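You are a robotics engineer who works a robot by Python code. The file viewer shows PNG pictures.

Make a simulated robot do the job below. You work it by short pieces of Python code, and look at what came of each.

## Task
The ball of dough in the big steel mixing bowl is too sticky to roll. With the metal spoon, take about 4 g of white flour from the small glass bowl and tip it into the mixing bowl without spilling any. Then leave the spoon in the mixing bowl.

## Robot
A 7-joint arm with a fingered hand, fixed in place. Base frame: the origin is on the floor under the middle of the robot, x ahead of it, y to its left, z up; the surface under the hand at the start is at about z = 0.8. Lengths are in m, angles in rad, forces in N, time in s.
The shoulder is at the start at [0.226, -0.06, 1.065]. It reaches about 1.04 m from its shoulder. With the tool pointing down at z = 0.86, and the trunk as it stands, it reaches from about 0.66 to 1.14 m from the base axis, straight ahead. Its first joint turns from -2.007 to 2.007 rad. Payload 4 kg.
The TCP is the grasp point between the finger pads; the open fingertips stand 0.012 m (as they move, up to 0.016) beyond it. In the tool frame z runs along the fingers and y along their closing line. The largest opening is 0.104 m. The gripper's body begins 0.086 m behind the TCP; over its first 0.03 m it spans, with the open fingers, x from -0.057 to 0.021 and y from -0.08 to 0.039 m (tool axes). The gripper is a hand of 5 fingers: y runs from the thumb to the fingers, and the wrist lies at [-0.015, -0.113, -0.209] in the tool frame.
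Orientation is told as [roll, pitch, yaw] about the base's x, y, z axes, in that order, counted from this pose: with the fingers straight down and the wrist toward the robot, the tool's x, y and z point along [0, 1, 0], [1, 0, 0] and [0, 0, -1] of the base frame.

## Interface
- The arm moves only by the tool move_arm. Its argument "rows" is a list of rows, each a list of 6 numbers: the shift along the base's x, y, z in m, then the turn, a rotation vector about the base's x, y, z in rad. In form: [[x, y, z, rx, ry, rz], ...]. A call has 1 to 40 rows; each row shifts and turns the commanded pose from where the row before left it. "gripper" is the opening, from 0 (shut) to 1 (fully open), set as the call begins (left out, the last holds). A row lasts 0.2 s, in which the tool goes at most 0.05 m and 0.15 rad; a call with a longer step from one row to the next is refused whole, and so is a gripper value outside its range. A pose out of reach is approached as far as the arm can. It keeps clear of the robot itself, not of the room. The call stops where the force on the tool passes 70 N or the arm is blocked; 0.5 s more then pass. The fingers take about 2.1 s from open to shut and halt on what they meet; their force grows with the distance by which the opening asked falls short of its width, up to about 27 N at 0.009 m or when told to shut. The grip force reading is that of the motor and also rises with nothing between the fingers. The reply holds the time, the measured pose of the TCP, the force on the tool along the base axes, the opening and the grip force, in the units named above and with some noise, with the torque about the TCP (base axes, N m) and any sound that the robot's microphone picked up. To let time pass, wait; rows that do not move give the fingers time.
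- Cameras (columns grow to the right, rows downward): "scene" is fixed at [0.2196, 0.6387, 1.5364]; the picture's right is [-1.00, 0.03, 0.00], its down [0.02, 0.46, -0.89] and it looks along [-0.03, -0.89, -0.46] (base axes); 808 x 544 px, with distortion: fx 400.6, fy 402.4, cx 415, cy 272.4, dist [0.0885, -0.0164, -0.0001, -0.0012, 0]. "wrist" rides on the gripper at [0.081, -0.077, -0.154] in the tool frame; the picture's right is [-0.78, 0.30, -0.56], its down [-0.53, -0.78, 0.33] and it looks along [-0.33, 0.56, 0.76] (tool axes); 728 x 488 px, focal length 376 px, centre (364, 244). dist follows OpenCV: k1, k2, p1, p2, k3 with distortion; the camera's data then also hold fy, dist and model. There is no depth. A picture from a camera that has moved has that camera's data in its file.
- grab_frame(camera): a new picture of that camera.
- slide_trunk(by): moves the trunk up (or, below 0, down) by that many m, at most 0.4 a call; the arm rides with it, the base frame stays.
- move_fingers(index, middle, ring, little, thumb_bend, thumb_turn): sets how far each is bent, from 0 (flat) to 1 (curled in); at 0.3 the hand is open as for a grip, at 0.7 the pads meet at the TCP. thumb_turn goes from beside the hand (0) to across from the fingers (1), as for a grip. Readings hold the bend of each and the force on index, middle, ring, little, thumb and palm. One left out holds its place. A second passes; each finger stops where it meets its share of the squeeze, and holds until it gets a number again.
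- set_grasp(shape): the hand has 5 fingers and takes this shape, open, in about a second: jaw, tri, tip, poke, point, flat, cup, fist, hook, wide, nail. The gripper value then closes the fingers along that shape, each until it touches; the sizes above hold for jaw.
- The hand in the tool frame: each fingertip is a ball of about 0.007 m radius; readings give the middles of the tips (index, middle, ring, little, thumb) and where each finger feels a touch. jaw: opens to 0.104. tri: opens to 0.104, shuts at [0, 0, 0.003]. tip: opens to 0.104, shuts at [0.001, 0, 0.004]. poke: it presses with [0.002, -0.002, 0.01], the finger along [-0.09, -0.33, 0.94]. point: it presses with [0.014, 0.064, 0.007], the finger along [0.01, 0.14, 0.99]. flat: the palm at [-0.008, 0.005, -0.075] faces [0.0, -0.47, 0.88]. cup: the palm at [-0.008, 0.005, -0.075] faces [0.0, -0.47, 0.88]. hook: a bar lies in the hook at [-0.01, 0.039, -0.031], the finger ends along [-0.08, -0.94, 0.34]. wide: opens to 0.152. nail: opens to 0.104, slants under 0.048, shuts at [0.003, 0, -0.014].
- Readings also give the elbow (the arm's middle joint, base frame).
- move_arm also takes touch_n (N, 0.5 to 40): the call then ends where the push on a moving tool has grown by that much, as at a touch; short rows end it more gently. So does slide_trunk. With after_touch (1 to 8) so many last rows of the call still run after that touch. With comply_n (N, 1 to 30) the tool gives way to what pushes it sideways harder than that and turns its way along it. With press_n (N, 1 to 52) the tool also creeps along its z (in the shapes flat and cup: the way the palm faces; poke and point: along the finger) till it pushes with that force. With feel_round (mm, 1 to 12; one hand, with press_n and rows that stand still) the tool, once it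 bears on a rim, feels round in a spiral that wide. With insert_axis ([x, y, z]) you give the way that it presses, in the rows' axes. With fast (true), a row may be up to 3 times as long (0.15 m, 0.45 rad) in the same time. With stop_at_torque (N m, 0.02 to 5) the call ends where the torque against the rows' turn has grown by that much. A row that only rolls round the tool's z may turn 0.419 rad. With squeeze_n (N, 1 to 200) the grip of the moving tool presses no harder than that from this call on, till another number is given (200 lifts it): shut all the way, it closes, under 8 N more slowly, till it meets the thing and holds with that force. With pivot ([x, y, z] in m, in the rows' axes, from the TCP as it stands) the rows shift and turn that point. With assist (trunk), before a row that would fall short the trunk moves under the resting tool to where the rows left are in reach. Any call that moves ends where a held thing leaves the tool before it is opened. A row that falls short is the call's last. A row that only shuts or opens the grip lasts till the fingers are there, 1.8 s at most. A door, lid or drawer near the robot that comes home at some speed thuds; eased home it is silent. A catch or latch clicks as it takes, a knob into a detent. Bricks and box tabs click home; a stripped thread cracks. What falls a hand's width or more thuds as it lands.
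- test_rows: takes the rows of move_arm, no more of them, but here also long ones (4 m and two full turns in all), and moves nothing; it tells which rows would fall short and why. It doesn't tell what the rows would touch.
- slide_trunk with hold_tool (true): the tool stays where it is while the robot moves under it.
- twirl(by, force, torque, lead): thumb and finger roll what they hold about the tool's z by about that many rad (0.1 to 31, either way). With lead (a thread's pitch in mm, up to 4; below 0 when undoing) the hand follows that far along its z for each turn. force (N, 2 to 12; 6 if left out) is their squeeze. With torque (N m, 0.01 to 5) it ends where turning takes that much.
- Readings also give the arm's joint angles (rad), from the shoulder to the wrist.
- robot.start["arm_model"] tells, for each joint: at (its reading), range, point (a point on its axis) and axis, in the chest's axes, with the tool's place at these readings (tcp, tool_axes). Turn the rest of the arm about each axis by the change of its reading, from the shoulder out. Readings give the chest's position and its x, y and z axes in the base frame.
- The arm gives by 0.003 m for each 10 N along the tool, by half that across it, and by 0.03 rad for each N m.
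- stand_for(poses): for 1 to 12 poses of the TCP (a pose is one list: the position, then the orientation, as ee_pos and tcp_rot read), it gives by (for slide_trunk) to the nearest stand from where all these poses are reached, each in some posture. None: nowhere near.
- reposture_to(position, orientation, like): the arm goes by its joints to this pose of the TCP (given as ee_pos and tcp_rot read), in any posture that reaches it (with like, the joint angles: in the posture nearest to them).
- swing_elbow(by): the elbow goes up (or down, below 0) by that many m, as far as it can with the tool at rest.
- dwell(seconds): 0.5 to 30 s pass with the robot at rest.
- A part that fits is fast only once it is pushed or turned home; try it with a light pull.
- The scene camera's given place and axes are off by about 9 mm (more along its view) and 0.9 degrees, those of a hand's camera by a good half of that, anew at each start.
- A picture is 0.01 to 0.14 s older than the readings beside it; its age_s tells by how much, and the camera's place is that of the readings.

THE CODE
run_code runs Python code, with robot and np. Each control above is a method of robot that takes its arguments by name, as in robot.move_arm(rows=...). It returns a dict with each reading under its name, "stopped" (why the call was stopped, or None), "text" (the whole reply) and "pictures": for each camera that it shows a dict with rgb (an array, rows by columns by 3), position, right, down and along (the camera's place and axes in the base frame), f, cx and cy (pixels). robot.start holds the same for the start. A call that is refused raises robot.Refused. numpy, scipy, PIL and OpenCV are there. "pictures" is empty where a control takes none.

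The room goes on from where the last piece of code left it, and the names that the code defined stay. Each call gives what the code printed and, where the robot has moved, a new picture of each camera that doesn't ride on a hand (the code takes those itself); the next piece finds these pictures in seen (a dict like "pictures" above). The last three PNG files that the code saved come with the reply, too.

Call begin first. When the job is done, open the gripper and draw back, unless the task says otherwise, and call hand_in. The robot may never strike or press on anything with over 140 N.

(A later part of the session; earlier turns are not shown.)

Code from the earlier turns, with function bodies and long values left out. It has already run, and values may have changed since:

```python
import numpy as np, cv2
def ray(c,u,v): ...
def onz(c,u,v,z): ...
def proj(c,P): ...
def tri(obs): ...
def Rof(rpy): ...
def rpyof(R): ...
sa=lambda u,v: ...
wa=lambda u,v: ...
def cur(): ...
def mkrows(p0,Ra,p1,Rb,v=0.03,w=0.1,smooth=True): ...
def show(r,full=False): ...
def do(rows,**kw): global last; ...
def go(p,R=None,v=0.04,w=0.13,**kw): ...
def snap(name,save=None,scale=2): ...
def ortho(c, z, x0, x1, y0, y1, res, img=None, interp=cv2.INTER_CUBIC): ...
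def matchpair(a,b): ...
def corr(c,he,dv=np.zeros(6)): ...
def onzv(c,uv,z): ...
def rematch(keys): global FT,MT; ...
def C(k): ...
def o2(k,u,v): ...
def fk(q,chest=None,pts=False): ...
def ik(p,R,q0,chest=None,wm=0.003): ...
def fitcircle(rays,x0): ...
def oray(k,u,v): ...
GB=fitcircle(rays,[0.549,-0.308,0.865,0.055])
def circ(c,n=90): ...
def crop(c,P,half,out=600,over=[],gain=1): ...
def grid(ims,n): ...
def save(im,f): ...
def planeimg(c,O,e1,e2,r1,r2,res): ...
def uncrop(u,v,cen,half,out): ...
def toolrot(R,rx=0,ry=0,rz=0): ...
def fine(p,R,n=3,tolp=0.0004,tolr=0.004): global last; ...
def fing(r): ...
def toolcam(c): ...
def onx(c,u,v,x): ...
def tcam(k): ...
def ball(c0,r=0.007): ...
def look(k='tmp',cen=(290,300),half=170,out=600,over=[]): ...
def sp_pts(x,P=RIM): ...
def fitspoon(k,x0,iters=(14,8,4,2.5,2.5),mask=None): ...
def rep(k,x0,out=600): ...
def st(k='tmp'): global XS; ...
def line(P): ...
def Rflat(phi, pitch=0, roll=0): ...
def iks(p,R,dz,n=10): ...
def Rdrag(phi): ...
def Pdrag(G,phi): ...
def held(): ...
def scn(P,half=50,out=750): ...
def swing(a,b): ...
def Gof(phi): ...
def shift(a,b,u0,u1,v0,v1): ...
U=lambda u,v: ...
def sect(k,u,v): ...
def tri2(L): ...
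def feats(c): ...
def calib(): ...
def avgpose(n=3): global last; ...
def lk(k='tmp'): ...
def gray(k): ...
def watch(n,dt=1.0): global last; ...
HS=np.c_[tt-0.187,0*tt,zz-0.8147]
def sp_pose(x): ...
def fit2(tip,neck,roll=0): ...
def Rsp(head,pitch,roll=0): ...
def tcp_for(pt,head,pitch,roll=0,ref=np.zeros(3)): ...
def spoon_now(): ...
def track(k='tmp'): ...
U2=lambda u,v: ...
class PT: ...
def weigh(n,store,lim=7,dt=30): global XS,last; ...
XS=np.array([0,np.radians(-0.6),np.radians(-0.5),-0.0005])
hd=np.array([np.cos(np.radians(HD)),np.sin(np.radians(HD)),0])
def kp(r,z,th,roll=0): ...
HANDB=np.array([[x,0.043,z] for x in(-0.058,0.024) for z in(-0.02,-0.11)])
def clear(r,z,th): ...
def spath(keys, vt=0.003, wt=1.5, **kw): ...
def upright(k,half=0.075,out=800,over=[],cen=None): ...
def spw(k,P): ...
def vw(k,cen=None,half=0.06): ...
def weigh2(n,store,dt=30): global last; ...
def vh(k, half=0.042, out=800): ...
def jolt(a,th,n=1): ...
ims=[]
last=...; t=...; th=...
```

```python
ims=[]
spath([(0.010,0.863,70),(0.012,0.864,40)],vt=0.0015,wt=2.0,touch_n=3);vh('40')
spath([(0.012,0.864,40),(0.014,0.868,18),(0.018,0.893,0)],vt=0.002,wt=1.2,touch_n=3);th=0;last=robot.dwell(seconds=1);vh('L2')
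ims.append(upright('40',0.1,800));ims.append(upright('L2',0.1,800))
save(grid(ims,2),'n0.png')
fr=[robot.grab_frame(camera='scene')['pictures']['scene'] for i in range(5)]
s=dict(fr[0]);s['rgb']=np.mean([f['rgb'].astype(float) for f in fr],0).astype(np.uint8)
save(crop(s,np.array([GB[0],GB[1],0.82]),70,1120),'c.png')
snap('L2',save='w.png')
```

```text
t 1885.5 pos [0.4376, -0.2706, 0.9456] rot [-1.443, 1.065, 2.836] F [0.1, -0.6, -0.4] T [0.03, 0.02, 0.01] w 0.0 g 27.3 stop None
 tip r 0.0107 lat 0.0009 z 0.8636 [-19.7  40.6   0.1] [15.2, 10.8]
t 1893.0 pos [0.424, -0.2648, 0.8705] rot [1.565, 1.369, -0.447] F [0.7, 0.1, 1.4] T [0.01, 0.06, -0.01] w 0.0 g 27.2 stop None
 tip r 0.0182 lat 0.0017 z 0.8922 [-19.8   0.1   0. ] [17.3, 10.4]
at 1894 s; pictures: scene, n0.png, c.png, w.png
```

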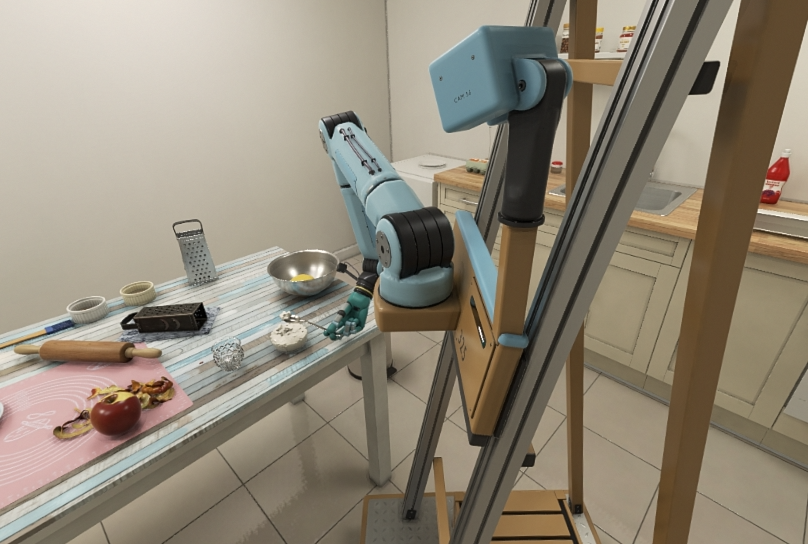

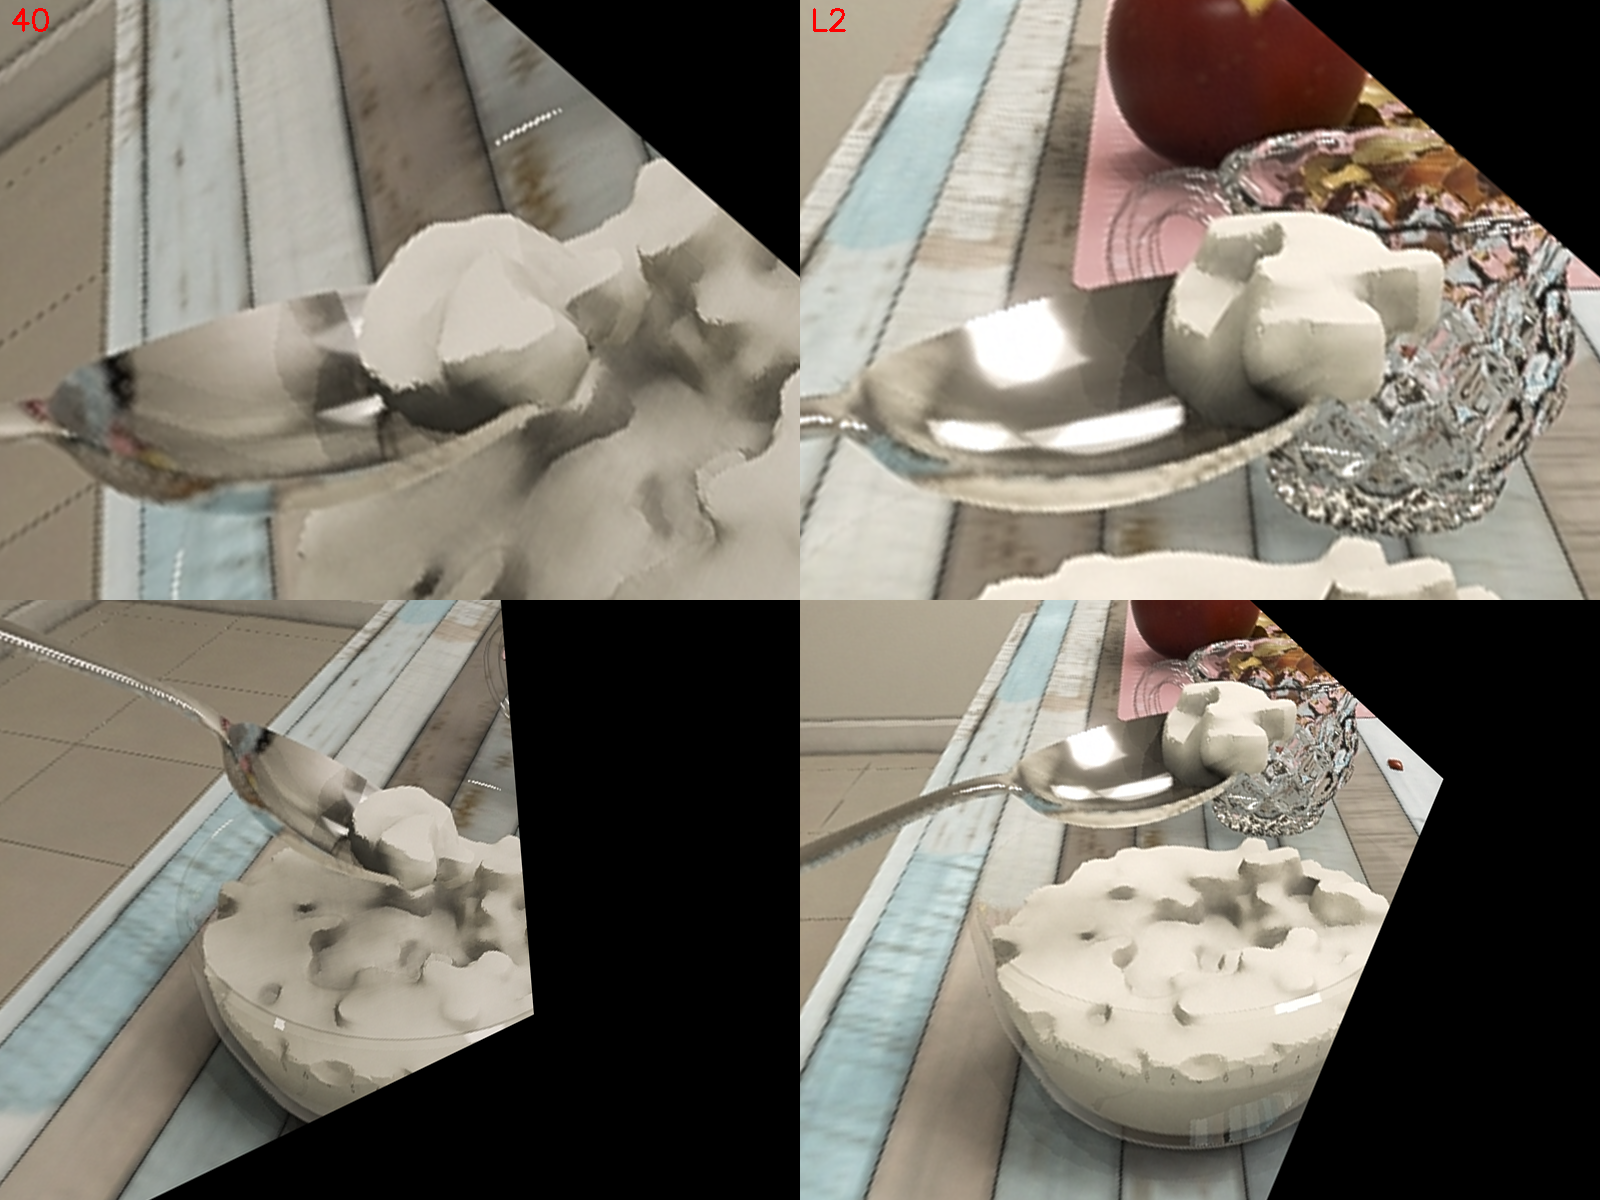

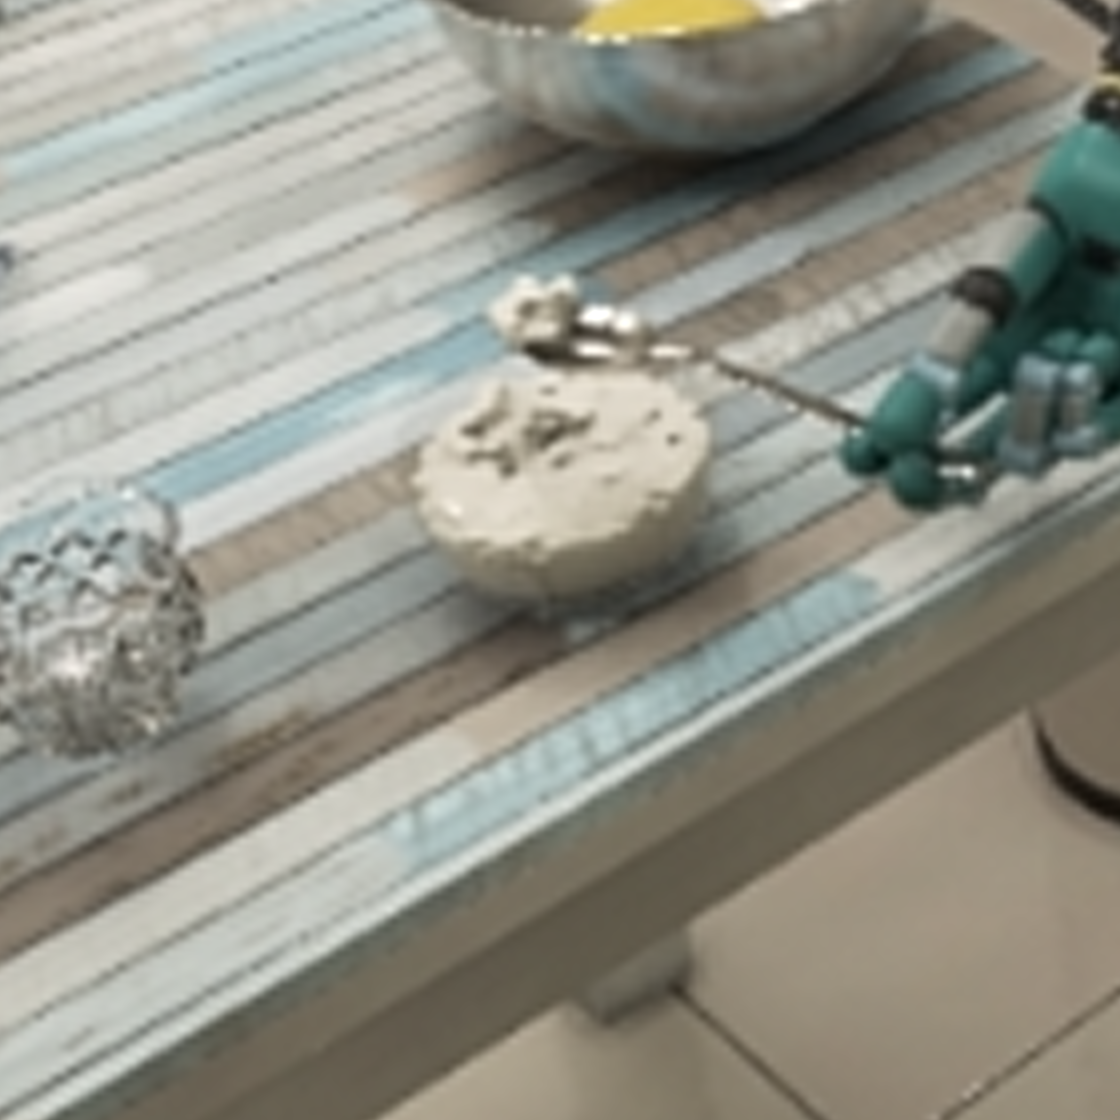

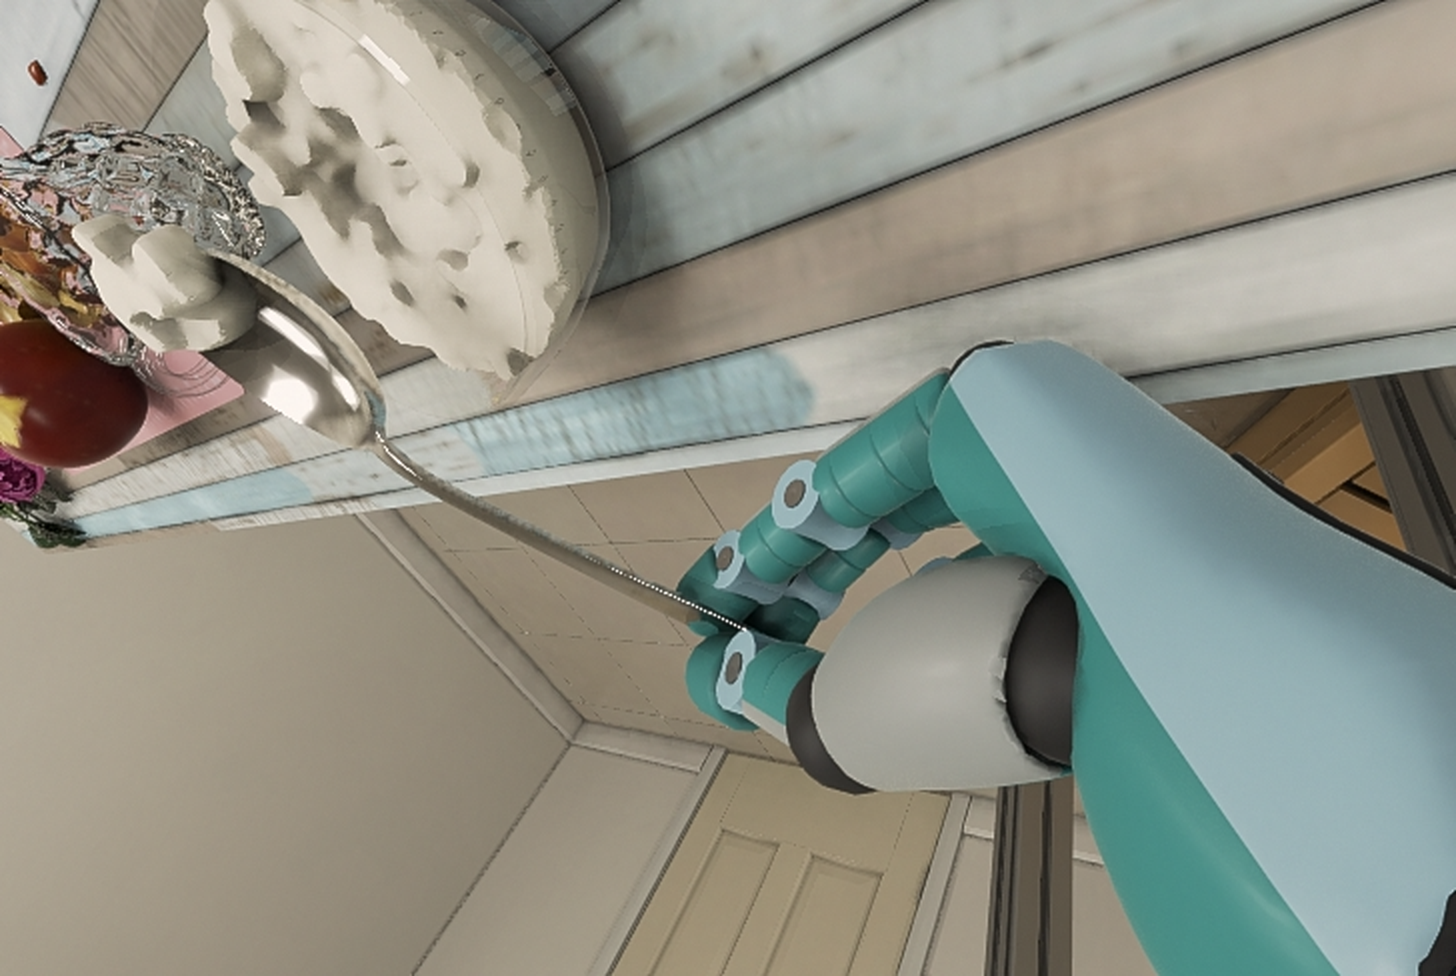

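```python
W2=[];ims=[]
weigh2(12,W2)
save(grid(ims,4),'n0.png')
```

```text
1924.4 [-0.02, 0.01, -0.52] [15.6, 11.2] 26.3 [0.0087, 0.0004, 0.0033] [-0.0001, -0.002, 0.0023]
1954.4 [0.0, -0.04, -0.45] [15.3, 10.5] 25.5 [0.0092, 0.0002, 0.0041] [0.001, -0.0023, 0.0032]
1984.4 [-0.02, -0.04, -0.48] [16.4, 10.7] 26.5 [0.0074, 0.0002, 0.0039] [-0.0012, -0.0022, 0.0021]
2014.4 [-0.03, -0.05, -0.5] [15.5, 10.7] 25.7 [0.0074, 0.0004, 0.0039] [-0.0006, -0.0016, 0.0032]
2044.4 [0.01, -0.02, -0.44] [15.6, 11.3] 26.6 [0.009, 0.0011, 0.0037] [0.0005, -0.0016, 0.0037]
2074.4 [0.01, -0.01, -0.44] [15.6, 10.3] 25.6 [0.0099, 0.0009, 0.0039] [0.001, -0.0016, 0.0032]
2104.4 [0.01, 0.01, -0.46] [16.2, 10.4] 26.0 [0.008, 0.0008, 0.0034] [-0.0002, -0.0021, 0.0027]
2134.4 [-0.03, 0.01, -0.5] [15.5, 11.5] 26.5 [0.0087, -0.0002, 0.0041] [0.0, -0.0025, 0.003]
2164.4 [0.0, 0.04, -0.48] [16.9, 11.5] 27.8 [0.0086, 0.0003, 0.0049] [0.0, -0.0026, 0.0033]
2194.4 [-0.02, -0.02, -0.46] [16.8, 11.3] 27.7 [0.0087, 0.0005, 0.0042] [0.0002, -0.0021, 0.0029]
2224.4 [-0.01, 0.0, -0.47] [15.6, 11.1] 26.3 [0.0085, 0.0007, 0.0041] [0.0001, -0.0021, 0.003]
2254.4 [0.07, -0.03, -0.46] [16.5, 11.2] 27.2 [0.0092, 0.0, 0.0037] [0.0014, -0.0027, 0.003]
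n 12 mean [-0.0025 -0.0117 -0.4717] se 0.0066
at 2254 s; pictures: scene, n0.png
```

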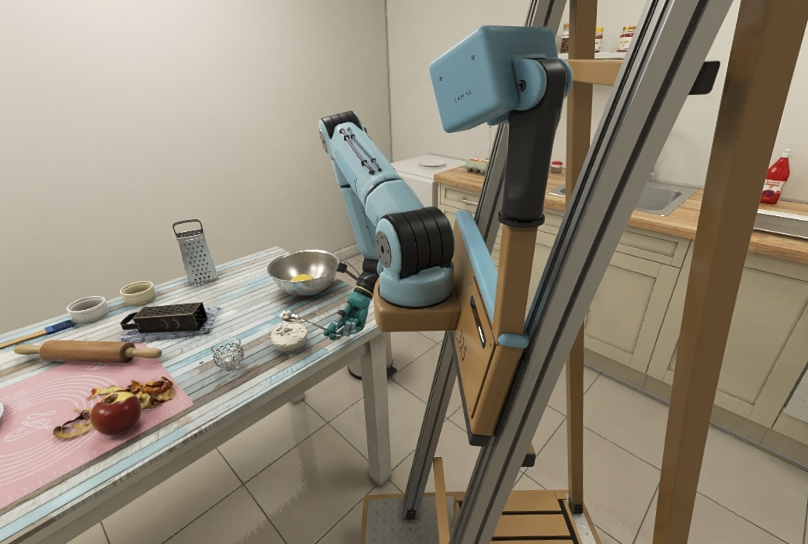

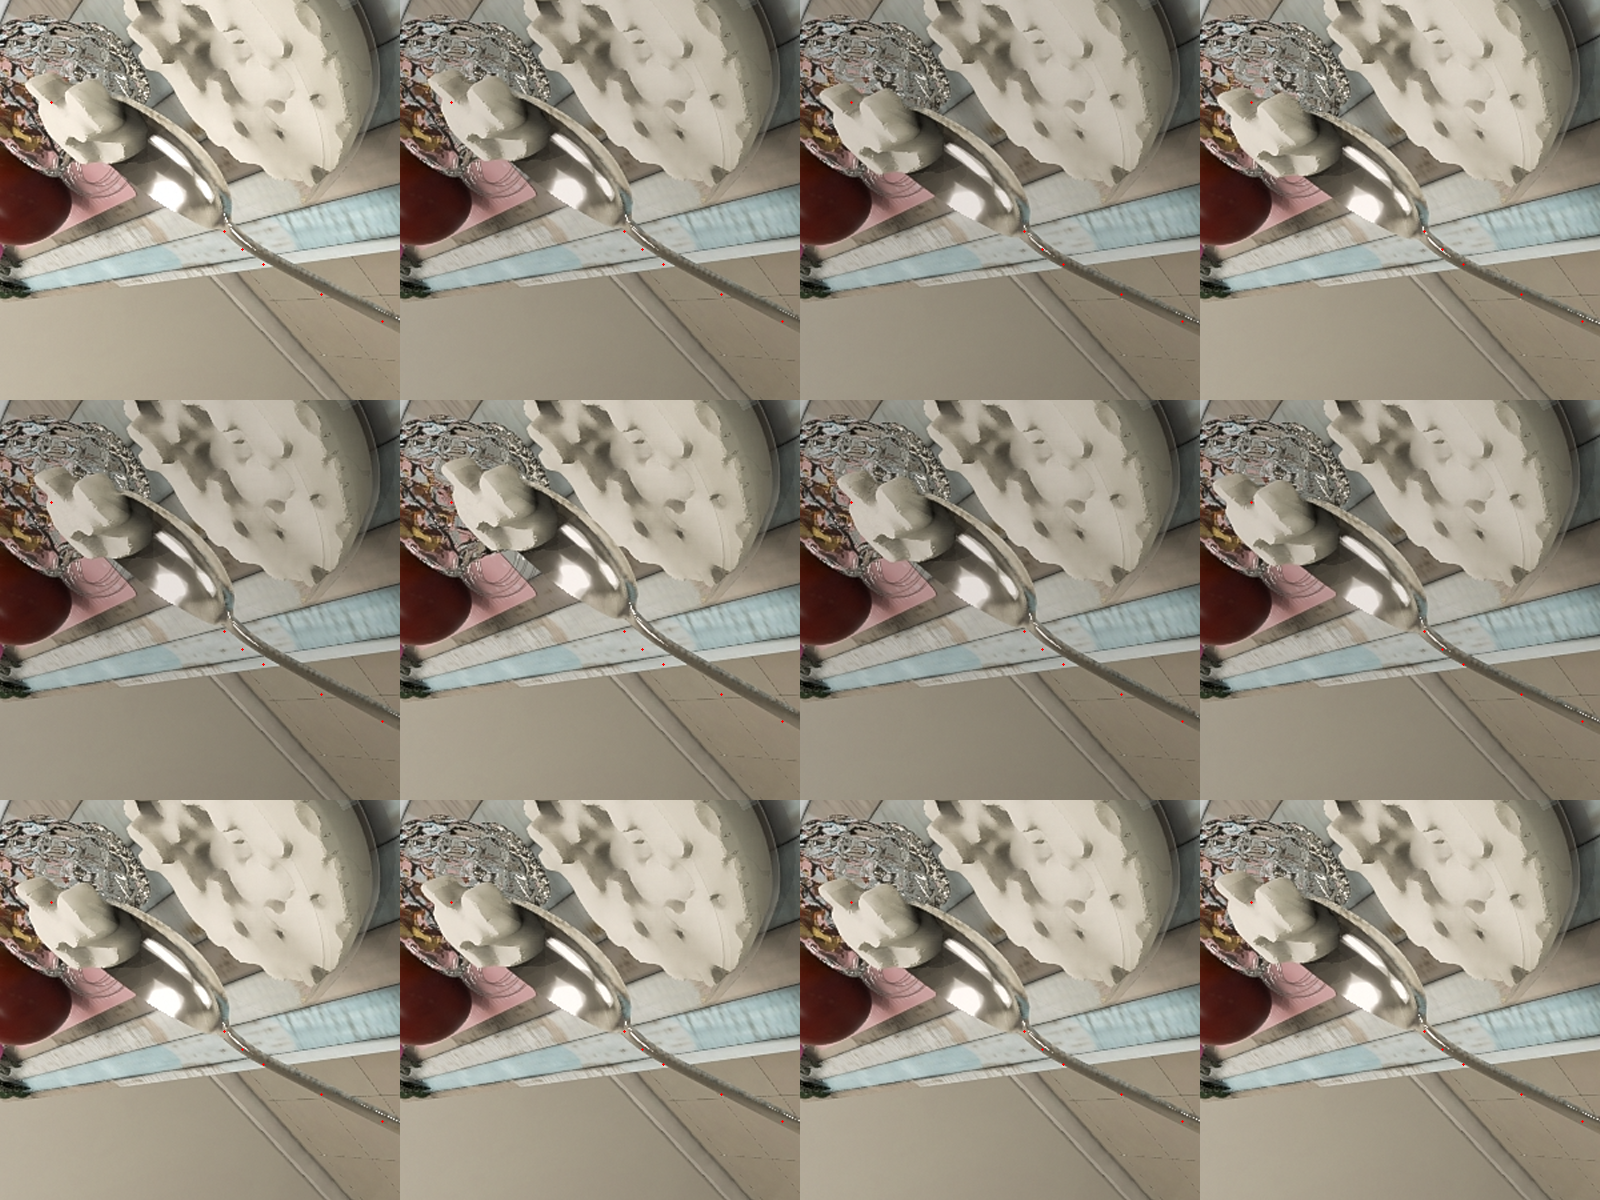

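```python
ims=[]
weigh2(14,W2)
save(grid(ims[1::2]+ims[-1:],4),'n0.png')
```

```text
2284.4 [0.01, 0.0, -0.47] [15.1, 13.3] 28.0 [0.0094, 0.0007, 0.0033] [0.0002, -0.0017, 0.0032]
2314.4 [0.01, -0.03, -0.45] [16.6, 11.5] 27.3 [0.0077, 0.0001, 0.0043] [0.0001, -0.0019, 0.003]
2344.4 [0.0, -0.03, -0.51] [16.5, 11.7] 27.5 [0.0085, 0.0, 0.0039] [-0.0008, -0.0021, 0.0025]
2374.4 [0.02, 0.04, -0.49] [16.4, 11.7] 27.7 [0.0078, -0.0002, 0.0043] [-0.0001, -0.002, 0.0032]
2404.4 [0.01, -0.08, -0.5] [16.3, 11.7] 27.6 [0.008, -0.0002, 0.0039] [0.0001, -0.0023, 0.0034]
2434.4 [-0.04, -0.06, -0.52] [17.3, 9.8] 26.5 [0.0071, 0.0001, 0.0032] [-0.0015, -0.0016, 0.0027]
2464.4 [0.03, -0.01, -0.47] [14.7, 10.5] 24.8 [0.0082, 0.0009, 0.0044] [-0.0005, -0.0022, 0.0027]
2494.4 [0.03, 0.0, -0.48] [16.2, 9.9] 25.7 [0.0098, -0.0005, 0.0039] [0.0011, -0.0021, 0.0022]
2524.4 [-0.04, -0.03, -0.48] [15.9, 9.6] 25.3 [0.0092, 0.0005, 0.0041] [0.0003, -0.0016, 0.0035]
2554.4 [-0.01, 0.04, -0.47] [16.4, 10.0] 26.0 [0.0082, -0.0005, 0.0033] [0.0002, -0.0018, 0.0024]
2584.4 [0.06, 0.03, -0.46] [16.9, 11.1] 27.7 [0.0078, 0.0002, 0.0045] [-0.0014, -0.0018, 0.0027]
2614.4 [-0.02, -0.05, -0.45] [15.8, 11.6] 27.0 [0.0093, 0.0002, 0.0043] [0.0004, -0.0017, 0.0033]
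2644.4 [0.02, 0.03, -0.45] [15.9, 11.2] 26.7 [0.0089, -0.0002, 0.004] [0.0007, -0.002, 0.003]
2674.4 [0.02, -0.06, -0.52] [17.1, 11.0] 27.6 [0.0083, -0.0002, 0.0045] [-0.0011, -0.0018, 0.0032]
n 26 mean [ 0.0027 -0.0135 -0.4762] se 0.0045
at 2674 s; pictures: scene, n0.png
```

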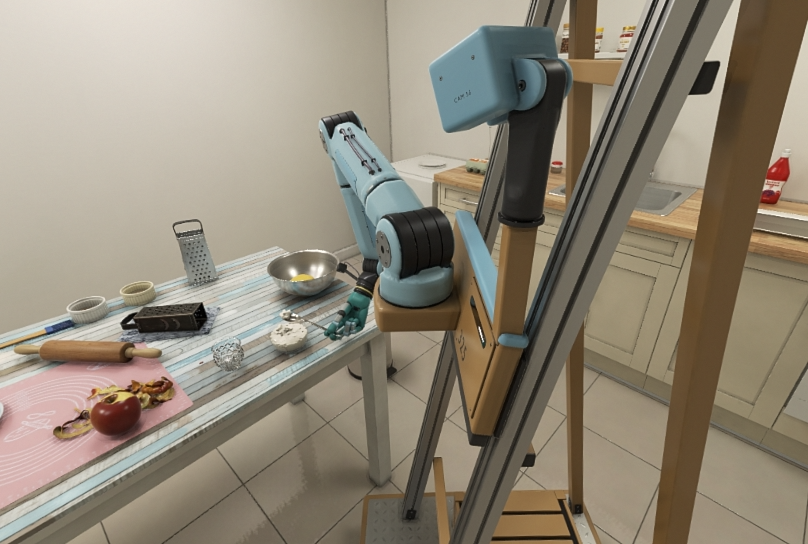

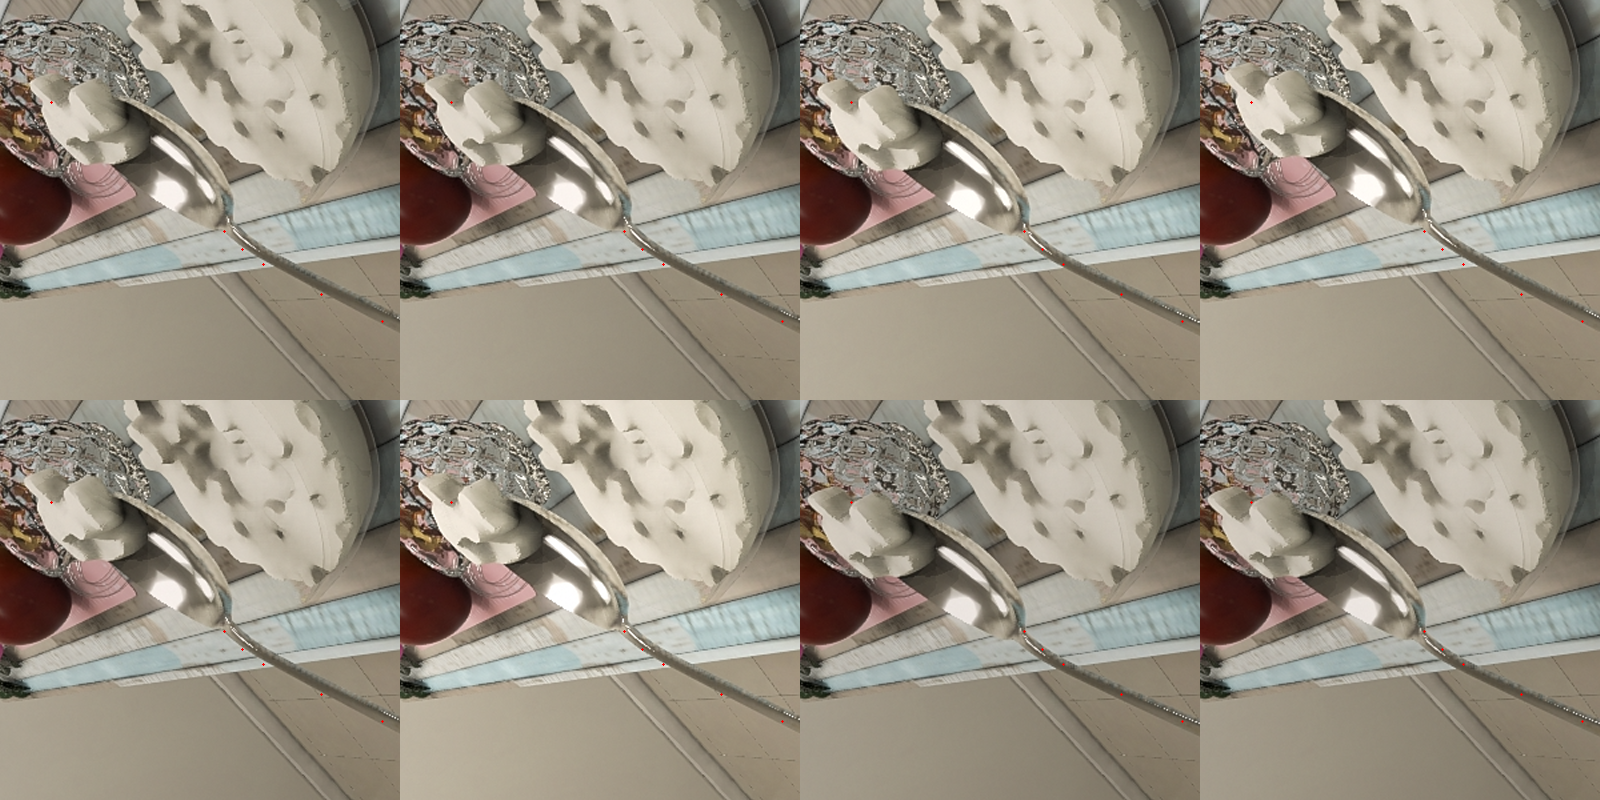

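```python
ims=[]
weigh2(14,W2)
save(grid(ims[1::2]+ims[-1:],4),'n0.png')
```

```text
2704.4 [0.06, 0.0, -0.49] [16.7, 11.4] 27.7 [0.0084, 0.0005, 0.0043] [-0.001, -0.002, 0.0034]
2734.4 [0.05, -0.11, -0.47] [15.1, 12.3] 26.6 [0.0086, -0.0001, 0.0053] [0.001, -0.0024, 0.0032]
2764.4 [0.02, 0.05, -0.48] [17.6, 11.3] 28.3 [0.0073, 0.0004, 0.0023] [-0.0011, -0.0019, 0.0031]
2794.4 [0.02, -0.03, -0.46] [16.5, 11.4] 27.3 [0.009, -0.0001, 0.004] [0.0003, -0.0015, 0.0025]
2824.4 [0.02, 0.0, -0.51] [16.0, 10.0] 25.5 [0.0083, 0.0004, 0.0043] [0.0006, -0.0015, 0.0031]
2854.4 [0.01, 0.01, -0.44] [16.8, 10.0] 26.2 [0.0086, 0.0003, 0.0036] [0.0002, -0.0015, 0.0035]
2884.4 [-0.01, -0.02, -0.52] [16.8, 10.8] 26.8 [0.0091, -0.0007, 0.0026] [-0.0012, -0.0034, 0.0038]
2914.4 [-0.02, -0.02, -0.48] [16.6, 11.1] 27.1 [0.0087, -0.0004, 0.0039] [-0.0006, -0.0022, 0.0031]
2944.4 [0.04, 0.05, -0.47] [13.3, 12.8] 25.8 [0.0083, 0.0009, 0.0038] [0.0001, -0.0025, 0.0028]
2974.4 [-0.03, -0.04, -0.45] [15.9, 10.4] 25.5 [0.0096, 0.0002, 0.0033] [0.0, -0.0035, 0.0029]
3004.4 [0.05, -0.03, -0.44] [16.2, 11.2] 26.9 [0.0087, -0.0007, 0.004] [-0.0009, -0.0027, 0.0032]
3034.4 [-0.05, 0.01, -0.48] [16.3, 11.5] 27.4 [0.0084, 0.0004, 0.0043] [-0.0006, -0.0013, 0.0032]
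3064.4 [-0.03, -0.02, -0.48] [16.3, 11.6] 27.4 [0.0084, -0.0005, 0.0042] [-0.0009, -0.0019, 0.0032]
3094.4 [0.0, -0.02, -0.48] [16.3, 11.6] 27.5 [0.0081, 0.0001, 0.0038] [-0.0015, -0.0022, 0.003]
n 40 mean [ 0.005  -0.013  -0.4758] se 0.0036
at 3094 s; pictures: scene, n0.png
```

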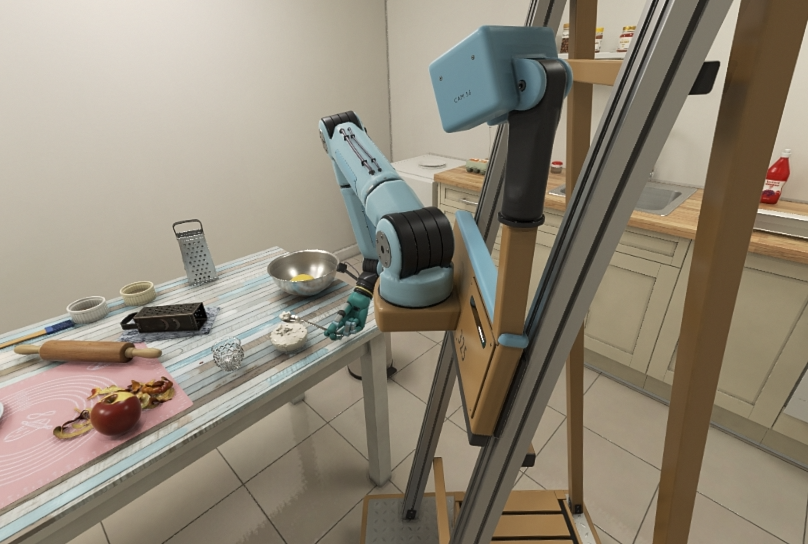

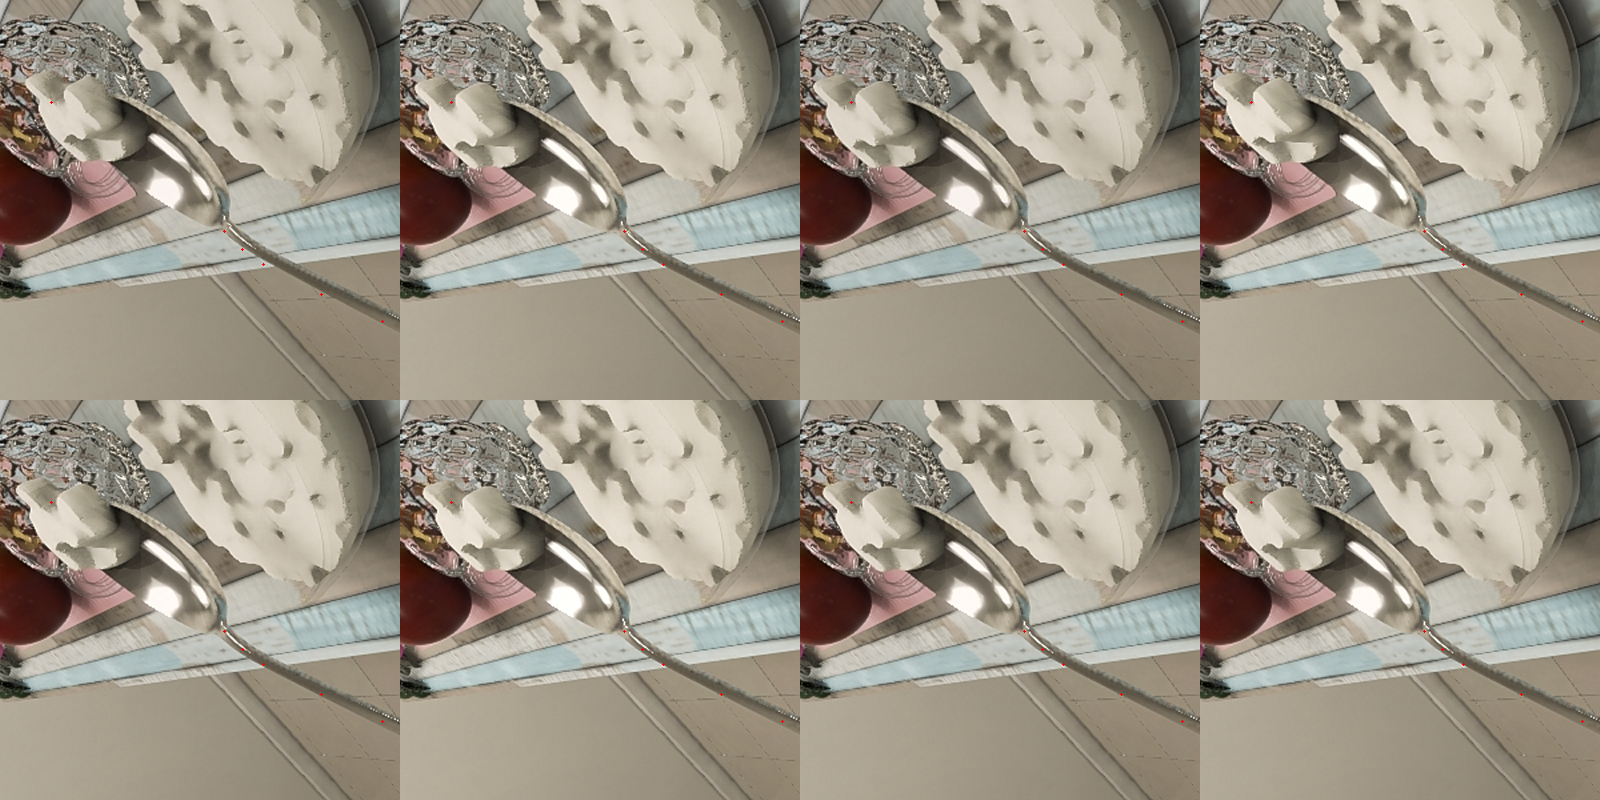

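```python
print(HANDB.shape,HANDB.min(0),HANDB.max(0))
CAMP=np.array([0.081,-0.077,-0.154])
a=np.linspace(0,2*np.pi,180);MRING=np.c_[0.567+0.119*np.cos(a),-0.621+0.119*np.sin(a),np.full(180,0.902)]
BOX=np.array([[x,y,z] for x in np.linspace(-0.058,0.024,5) for y in np.linspace(-0.068,0.045,6) for z in np.linspace(-0.129,-0.02,6)]+[[x,y,z] for x in (-0.02,0.02) for y in (-0.025,0.025) for z in (-0.02,0.012)])
def mclear(p,R):
    H=BOX@R.T+p;c=R@CAMP+p;S=sp_pts(XS,HS)@R.T+p
    S=np.concatenate([np.linspace(S[i],S[i+1],6) for i in range(len(S)-1)])
    f=lambda P:np.min(np.linalg.norm(np.atleast_2d(P)[:,None]-MRING[None],axis=2))
    return np.round([f(H),H[:,2].min(),f(c),c[2],f(S)],3)
DP=np.array([0.575,-0.622])
KD=[(np.r_[GB[:2]+0.018*hd[:2],1.0],-20,-3),(np.r_[0.590,-0.63,1.0],-30,-3),(np.r_[0.588,-0.629,0.95],-30,20),(np.r_[0.584,-0.627,0.905],-30,40),(np.r_[0.580,-0.625,0.882],-30,58),(np.r_[DP,0.878],-30,75),(np.r_[DP,0.878],-30,90),(np.r_[DP,0.88],-30,100)]
rows=[];p0,Ra=cur()
for pt_,h_,t_ in KD:
    p,R=tcp_for(pt_,h_,t_);print(p.round(3),mclear(p,R));rows+=mkrows(p0,Ra,p,R,1,1,False);p0,Ra=p,R
print(robot.test_rows(rows=[[float(x) for x in r] for r in rows])['text'])
print(last['joint angles'],[j['range'] for j in robot.start['arm_model']['joints']] if 'joints' in robot.start['arm_model'] else robot.start['arm_model'])
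```

```text
(4, 3) [-0.058  0.043 -0.11 ] [ 0.024  0.043 -0.02 ]
[ 0.425 -0.266  0.97 ] [0.163 0.911 0.206 1.064 0.212]
[ 0.458 -0.558  0.97 ] [0.025 0.911 0.173 1.064 0.068]
[ 0.456 -0.557  0.981] [0.032 0.934 0.156 1.051 0.078]
[ 0.469 -0.565  0.986] [0.034 0.936 0.13  1.025 0.079]
[ 0.493 -0.578  0.999] [0.052 0.952 0.112 1.006 0.094]
[ 0.521 -0.595  1.019] [0.082 0.979 0.105 0.996 0.113]
[ 0.554 -0.614  1.03 ] [0.105 0.999 0.098 0.981 0.112]
[ 0.577 -0.627  1.033] [0.116 1.01  0.094 0.969 0.107]
would fall short: row 6, 7, 8 (row 6: joint 6 at its end (1 is at the shoulder); short by 0.037 m and 0.279 rad; no clear posture reaches the last pose from here; with assist the robot looks for a place from which the rows are in reach)
fingertips at the last pose, as now bent (base frame): [[0.576, -0.623, 1.025], [0.576, -0.622, 1.042], [0.55, -0.684, 1.065], [0.549, -0.688, 1.077], [0.585, -0.629, 1.034]]
[1.124, 1.166, -0.19, 2.131, 1.101, 1.018, -0.522] {'at': [0.44803, 0.10297, -0.45501, 1.83469, 0.70407, 0.89919, -1.25384], 'range': [[-1.95477, 1.95477], [-0.31416, 2.70526], [-2.56563, 2.56563], [0.03491, 2.56563], [-2.86234, 2.86234], [-2.00713, 2.00713], [-3.00197, 3.00197]], 'point': [[-0.0007, -0.0594, -0.0994], [-0.0008, -0.0593, 0.0006], [0.0109, -0.0649, 0.1271], [0.0628, -0.1093, 0.4187], [0.1413, -0.2088, 0.4144], [0.287, -0.3992, 0.3255], [0.3292, -0.3993, 0.2696]], 'axis': [[0.0008, -0.0006, -1.0], [0.4331, 0.9013, -0.0002], [0.0919, -0.0439, 0.9948], [0.7831, 0.6203, -0.045], [0.5698, -0.7446, -0.3477], [0.7581, 0.3131, 0.572], [0.6028, -0.0018, -0.7979]], 'slides': [False, False, False, False, False, False, False], 'tcp': [0.4008, -0.3846, 0.1164], 'tool_axes': [[-0.0001, 1.0, -0.0024], [1.0, 0.0001, 0.0012], [0.0012, -0.0024, -1.0]]}
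at 3094 s; pictures: scene
```

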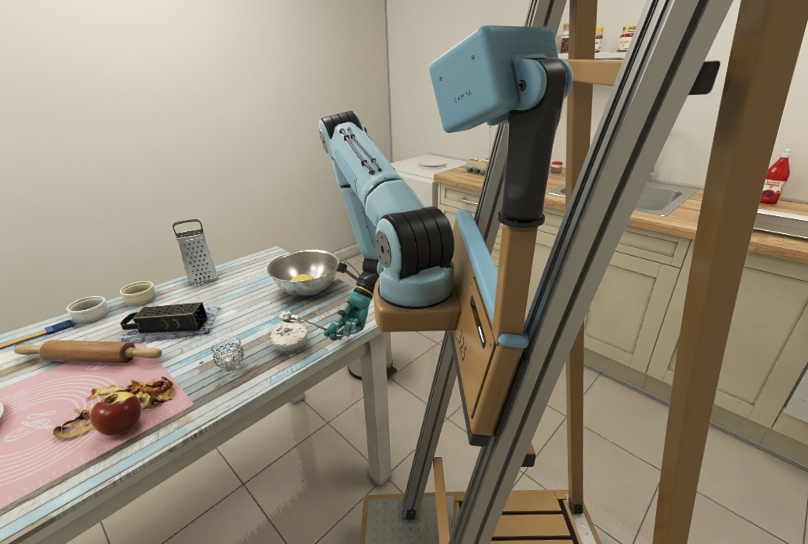

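```python
def trial(h_):
    KD=[(np.r_[GB[:2]+0.018*hd[:2],1.0],-20,-3),(np.r_[0.575,-0.62,1.005],h_,-3),(np.r_[0.578,-0.625,0.95],h_,20),(np.r_[0.578,-0.625,0.905],h_,40),(np.r_[0.578,-0.625,0.882],h_,58),(np.r_[DP,0.878],h_,75),(np.r_[DP,0.878],h_,90),(np.r_[DP,0.88],h_,105)]
    rows=[];p0,Ra=cur();out=[]
    for pt_,h,t_ in KD:
        p,R=tcp_for(pt_,h,t_);out.append((p.round(3),mclear(p,R)));rows+=mkrows(p0,Ra,p,R,1,1,False);p0,Ra=p,R
    print(h_,len(rows),robot.test_rows(rows=[[float(x) for x in r] for r in rows])['text'].split('\n')[0]);return out
for h_ in [-50,-70,-90,-110,-130]:
    o=trial(h_)
    if h_ in(-70,-90):
        for x in o: print('   ',*x)
```

```text
-50 8 would fall short: row 7, 8 (row 7: joint 6 at its end (1 is at the shoulder); short by 0.035 m and 0.227 rad; no clear posture reaches the last pose from here; with assist the robot looks for a place from which the rows are in reach)
-70 8 would fall short: row 8 (row 8: joint 6 at its end (1 is at the shoulder); short by 0.015 m and 0.105 rad; the last pose is in reach with the trunk moved by -0.15 m; with assist the robot looks for a place from which the rows are in reach)
    [ 0.425 -0.266  0.97 ] [0.163 0.911 0.206 1.064 0.212]
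    [ 0.52  -0.48   0.975] [0.035 0.916 0.181 1.069 0.079]
    [ 0.524 -0.485  0.981] [0.033 0.934 0.156 1.051 0.077]
    [ 0.53  -0.504  0.986] [0.035 0.936 0.128 1.025 0.074]
    [ 0.541 -0.533  0.999] [0.051 0.952 0.11  1.006 0.09 ]
    [ 0.551 -0.566  1.019] [0.082 0.979 0.103 0.996 0.108]
    [ 0.564 -0.602  1.03 ] [0.105 0.999 0.095 0.981 0.111]
    [ 0.578 -0.64   1.032] [0.108 1.006 0.088 0.961 0.106]
-90 9 every row is in reach
    [ 0.425 -0.266  0.97 ] [0.163 0.911 0.206 1.064 0.212]
    [ 0.572 -0.47   0.975] [0.036 0.916 0.181 1.069 0.08 ]
    [ 0.575 -0.475  0.981] [0.034 0.934 0.156 1.051 0.077]
    [ 0.575 -0.495  0.986] [0.035 0.936 0.128 1.025 0.073]
    [ 0.575 -0.526  0.999] [0.051 0.952 0.109 1.006 0.087]
    [ 0.572 -0.561  1.019] [0.082 0.979 0.102 0.996 0.106]
    [ 0.572 -0.6    1.03 ] [0.105 0.999 0.094 0.981 0.111]
    [ 0.572 -0.64   1.032] [0.109 1.006 0.086 0.961 0.108]
-110 9 every row is in reach
-130 9 every row is in reach
at 3094 s; pictures: scene
```

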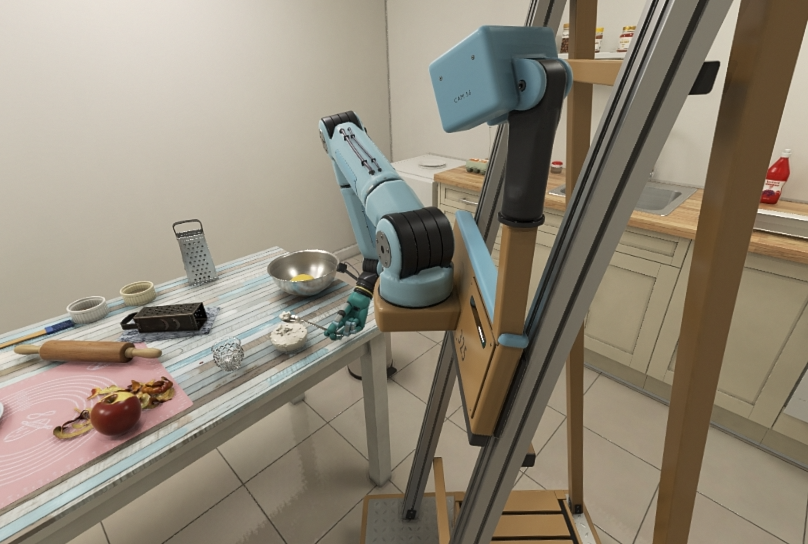

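```python
def sgo(keys,vt=0.004,wt=1.5,test=False,ease=False,**kw):
    # keys: (x,y,z,head,pitch[,roll]) of the spoon tip; starts from the present pose
    tp,e=spoon_now();K=[np.r_[tp,e]]+[np.r_[k,0][:6].astype(float) for k in keys]
    p0,Ra=cur();rows=[];PP=[]
    for a,b in zip(K,K[1:]):
        n=int(np.ceil(max(np.linalg.norm((b-a)[:3])/vt,np.abs(b[3:]-a[3:]).max()/wt,1)))
        T=np.linspace(0,1,n+1)[1:]
        if ease: T=T*T*(3-2*T)
        for t in T:
            k=a+(b-a)*t;p1,Rb=tcp_for(k[:3],*k[3:]);rows+=mkrows(p0,Ra,p1,Rb,0.05,0.15,False);p0,Ra=p1,Rb;PP.append((p1,Rb))
    if test: return rows,PP
    do(rows,**kw);show(last);tp,e=spoon_now();print(' tip',tp.round(4),e.round(1),last['finger forces'][:2],last['joint angles'])
ims=[]
sgo([(*(GB[:2]+0.018*hd[:2]),1.012,-20,-5)],vt=0.005,ease=True);vh('up')
rows,PP=sgo([(0.578,-0.62,1.015,-95,-5)],vt=0.009,wt=2.2,ease=True,test=True);print(len(rows))
print(robot.test_rows(rows=[[float(x) for x in r] for r in rows[:40]])['text'])
q=np.array(last['joint angles'])
for p,R in PP[::5]+PP[-1:]:
    q,e,m=ik(p,R,q);print(p.round(3),mclear(p,R),q.round(2),round(e,4),round(m,2))
snap('up',save='w.png');save(grid(ims,2),'n0.png')
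```

```text
t 3099.5 pos [0.4262, -0.2672, 0.9776] rot [1.595, 1.282, -0.425] F [-0.3, -0.1, -0.1] T [0.01, 0.03, -0.01] w 0.0 g 27.3 stop None
 tip [ 0.5675 -0.3156  1.0125] [-20.2  -4.9  -0. ] [16.2, 11.6] [1.129, 0.904, -0.215, 2.272, 1.03, 1.091, -0.485]
35
every row is in reach
fingertips at the last pose, as now bent (base frame): [[0.589, -0.481, 0.978], [0.591, -0.465, 0.973], [0.527, -0.435, 0.975], [0.525, -0.422, 0.973], [0.59, -0.469, 0.986]]
[ 0.426 -0.267  0.978] [0.162 0.917 0.214 1.073 0.216] [ 1.13  0.91 -0.22  2.27  1.04  1.09 -0.49] 0.0001 0.3
[ 0.433 -0.277  0.978] [0.161 0.917 0.215 1.074 0.197] [ 1.15  0.91 -0.21  2.29  1.11  1.09 -0.49] 0.0001 0.28
[ 0.45  -0.298  0.978] [0.158 0.918 0.217 1.074 0.16 ] [ 1.19  0.9  -0.19  2.33  1.29  1.08 -0.49] 0.0001 0.24
[ 0.479 -0.331  0.979] [0.143 0.918 0.216 1.074 0.124] [ 1.2   0.89 -0.16  2.37  1.57  1.08 -0.5 ] 0.0002 0.19
[ 0.517 -0.375  0.979] [0.104 0.918 0.209 1.075 0.11 ] [ 1.16  0.89 -0.11  2.39  1.9   1.08 -0.48] 0.0002 0.17
[ 0.554 -0.422  0.979] [0.062 0.919 0.199 1.075 0.101] [ 1.09  0.88 -0.06  2.37  2.23  1.07 -0.42] 0.0001 0.2
[ 0.58 -0.46  0.98] [0.043 0.919 0.189 1.076 0.088] [ 0.77  0.92 -0.32  2.32  2.43  1.17 -0.18] 0.0002 0.25
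[ 0.588 -0.471  0.98 ] [0.04  0.919 0.187 1.076 0.084] [ 0.69  0.94 -0.38  2.3   2.48  1.18 -0.11] 0.0002 0.27
at 3100 s; pictures: scene, w.png, n0.png
```

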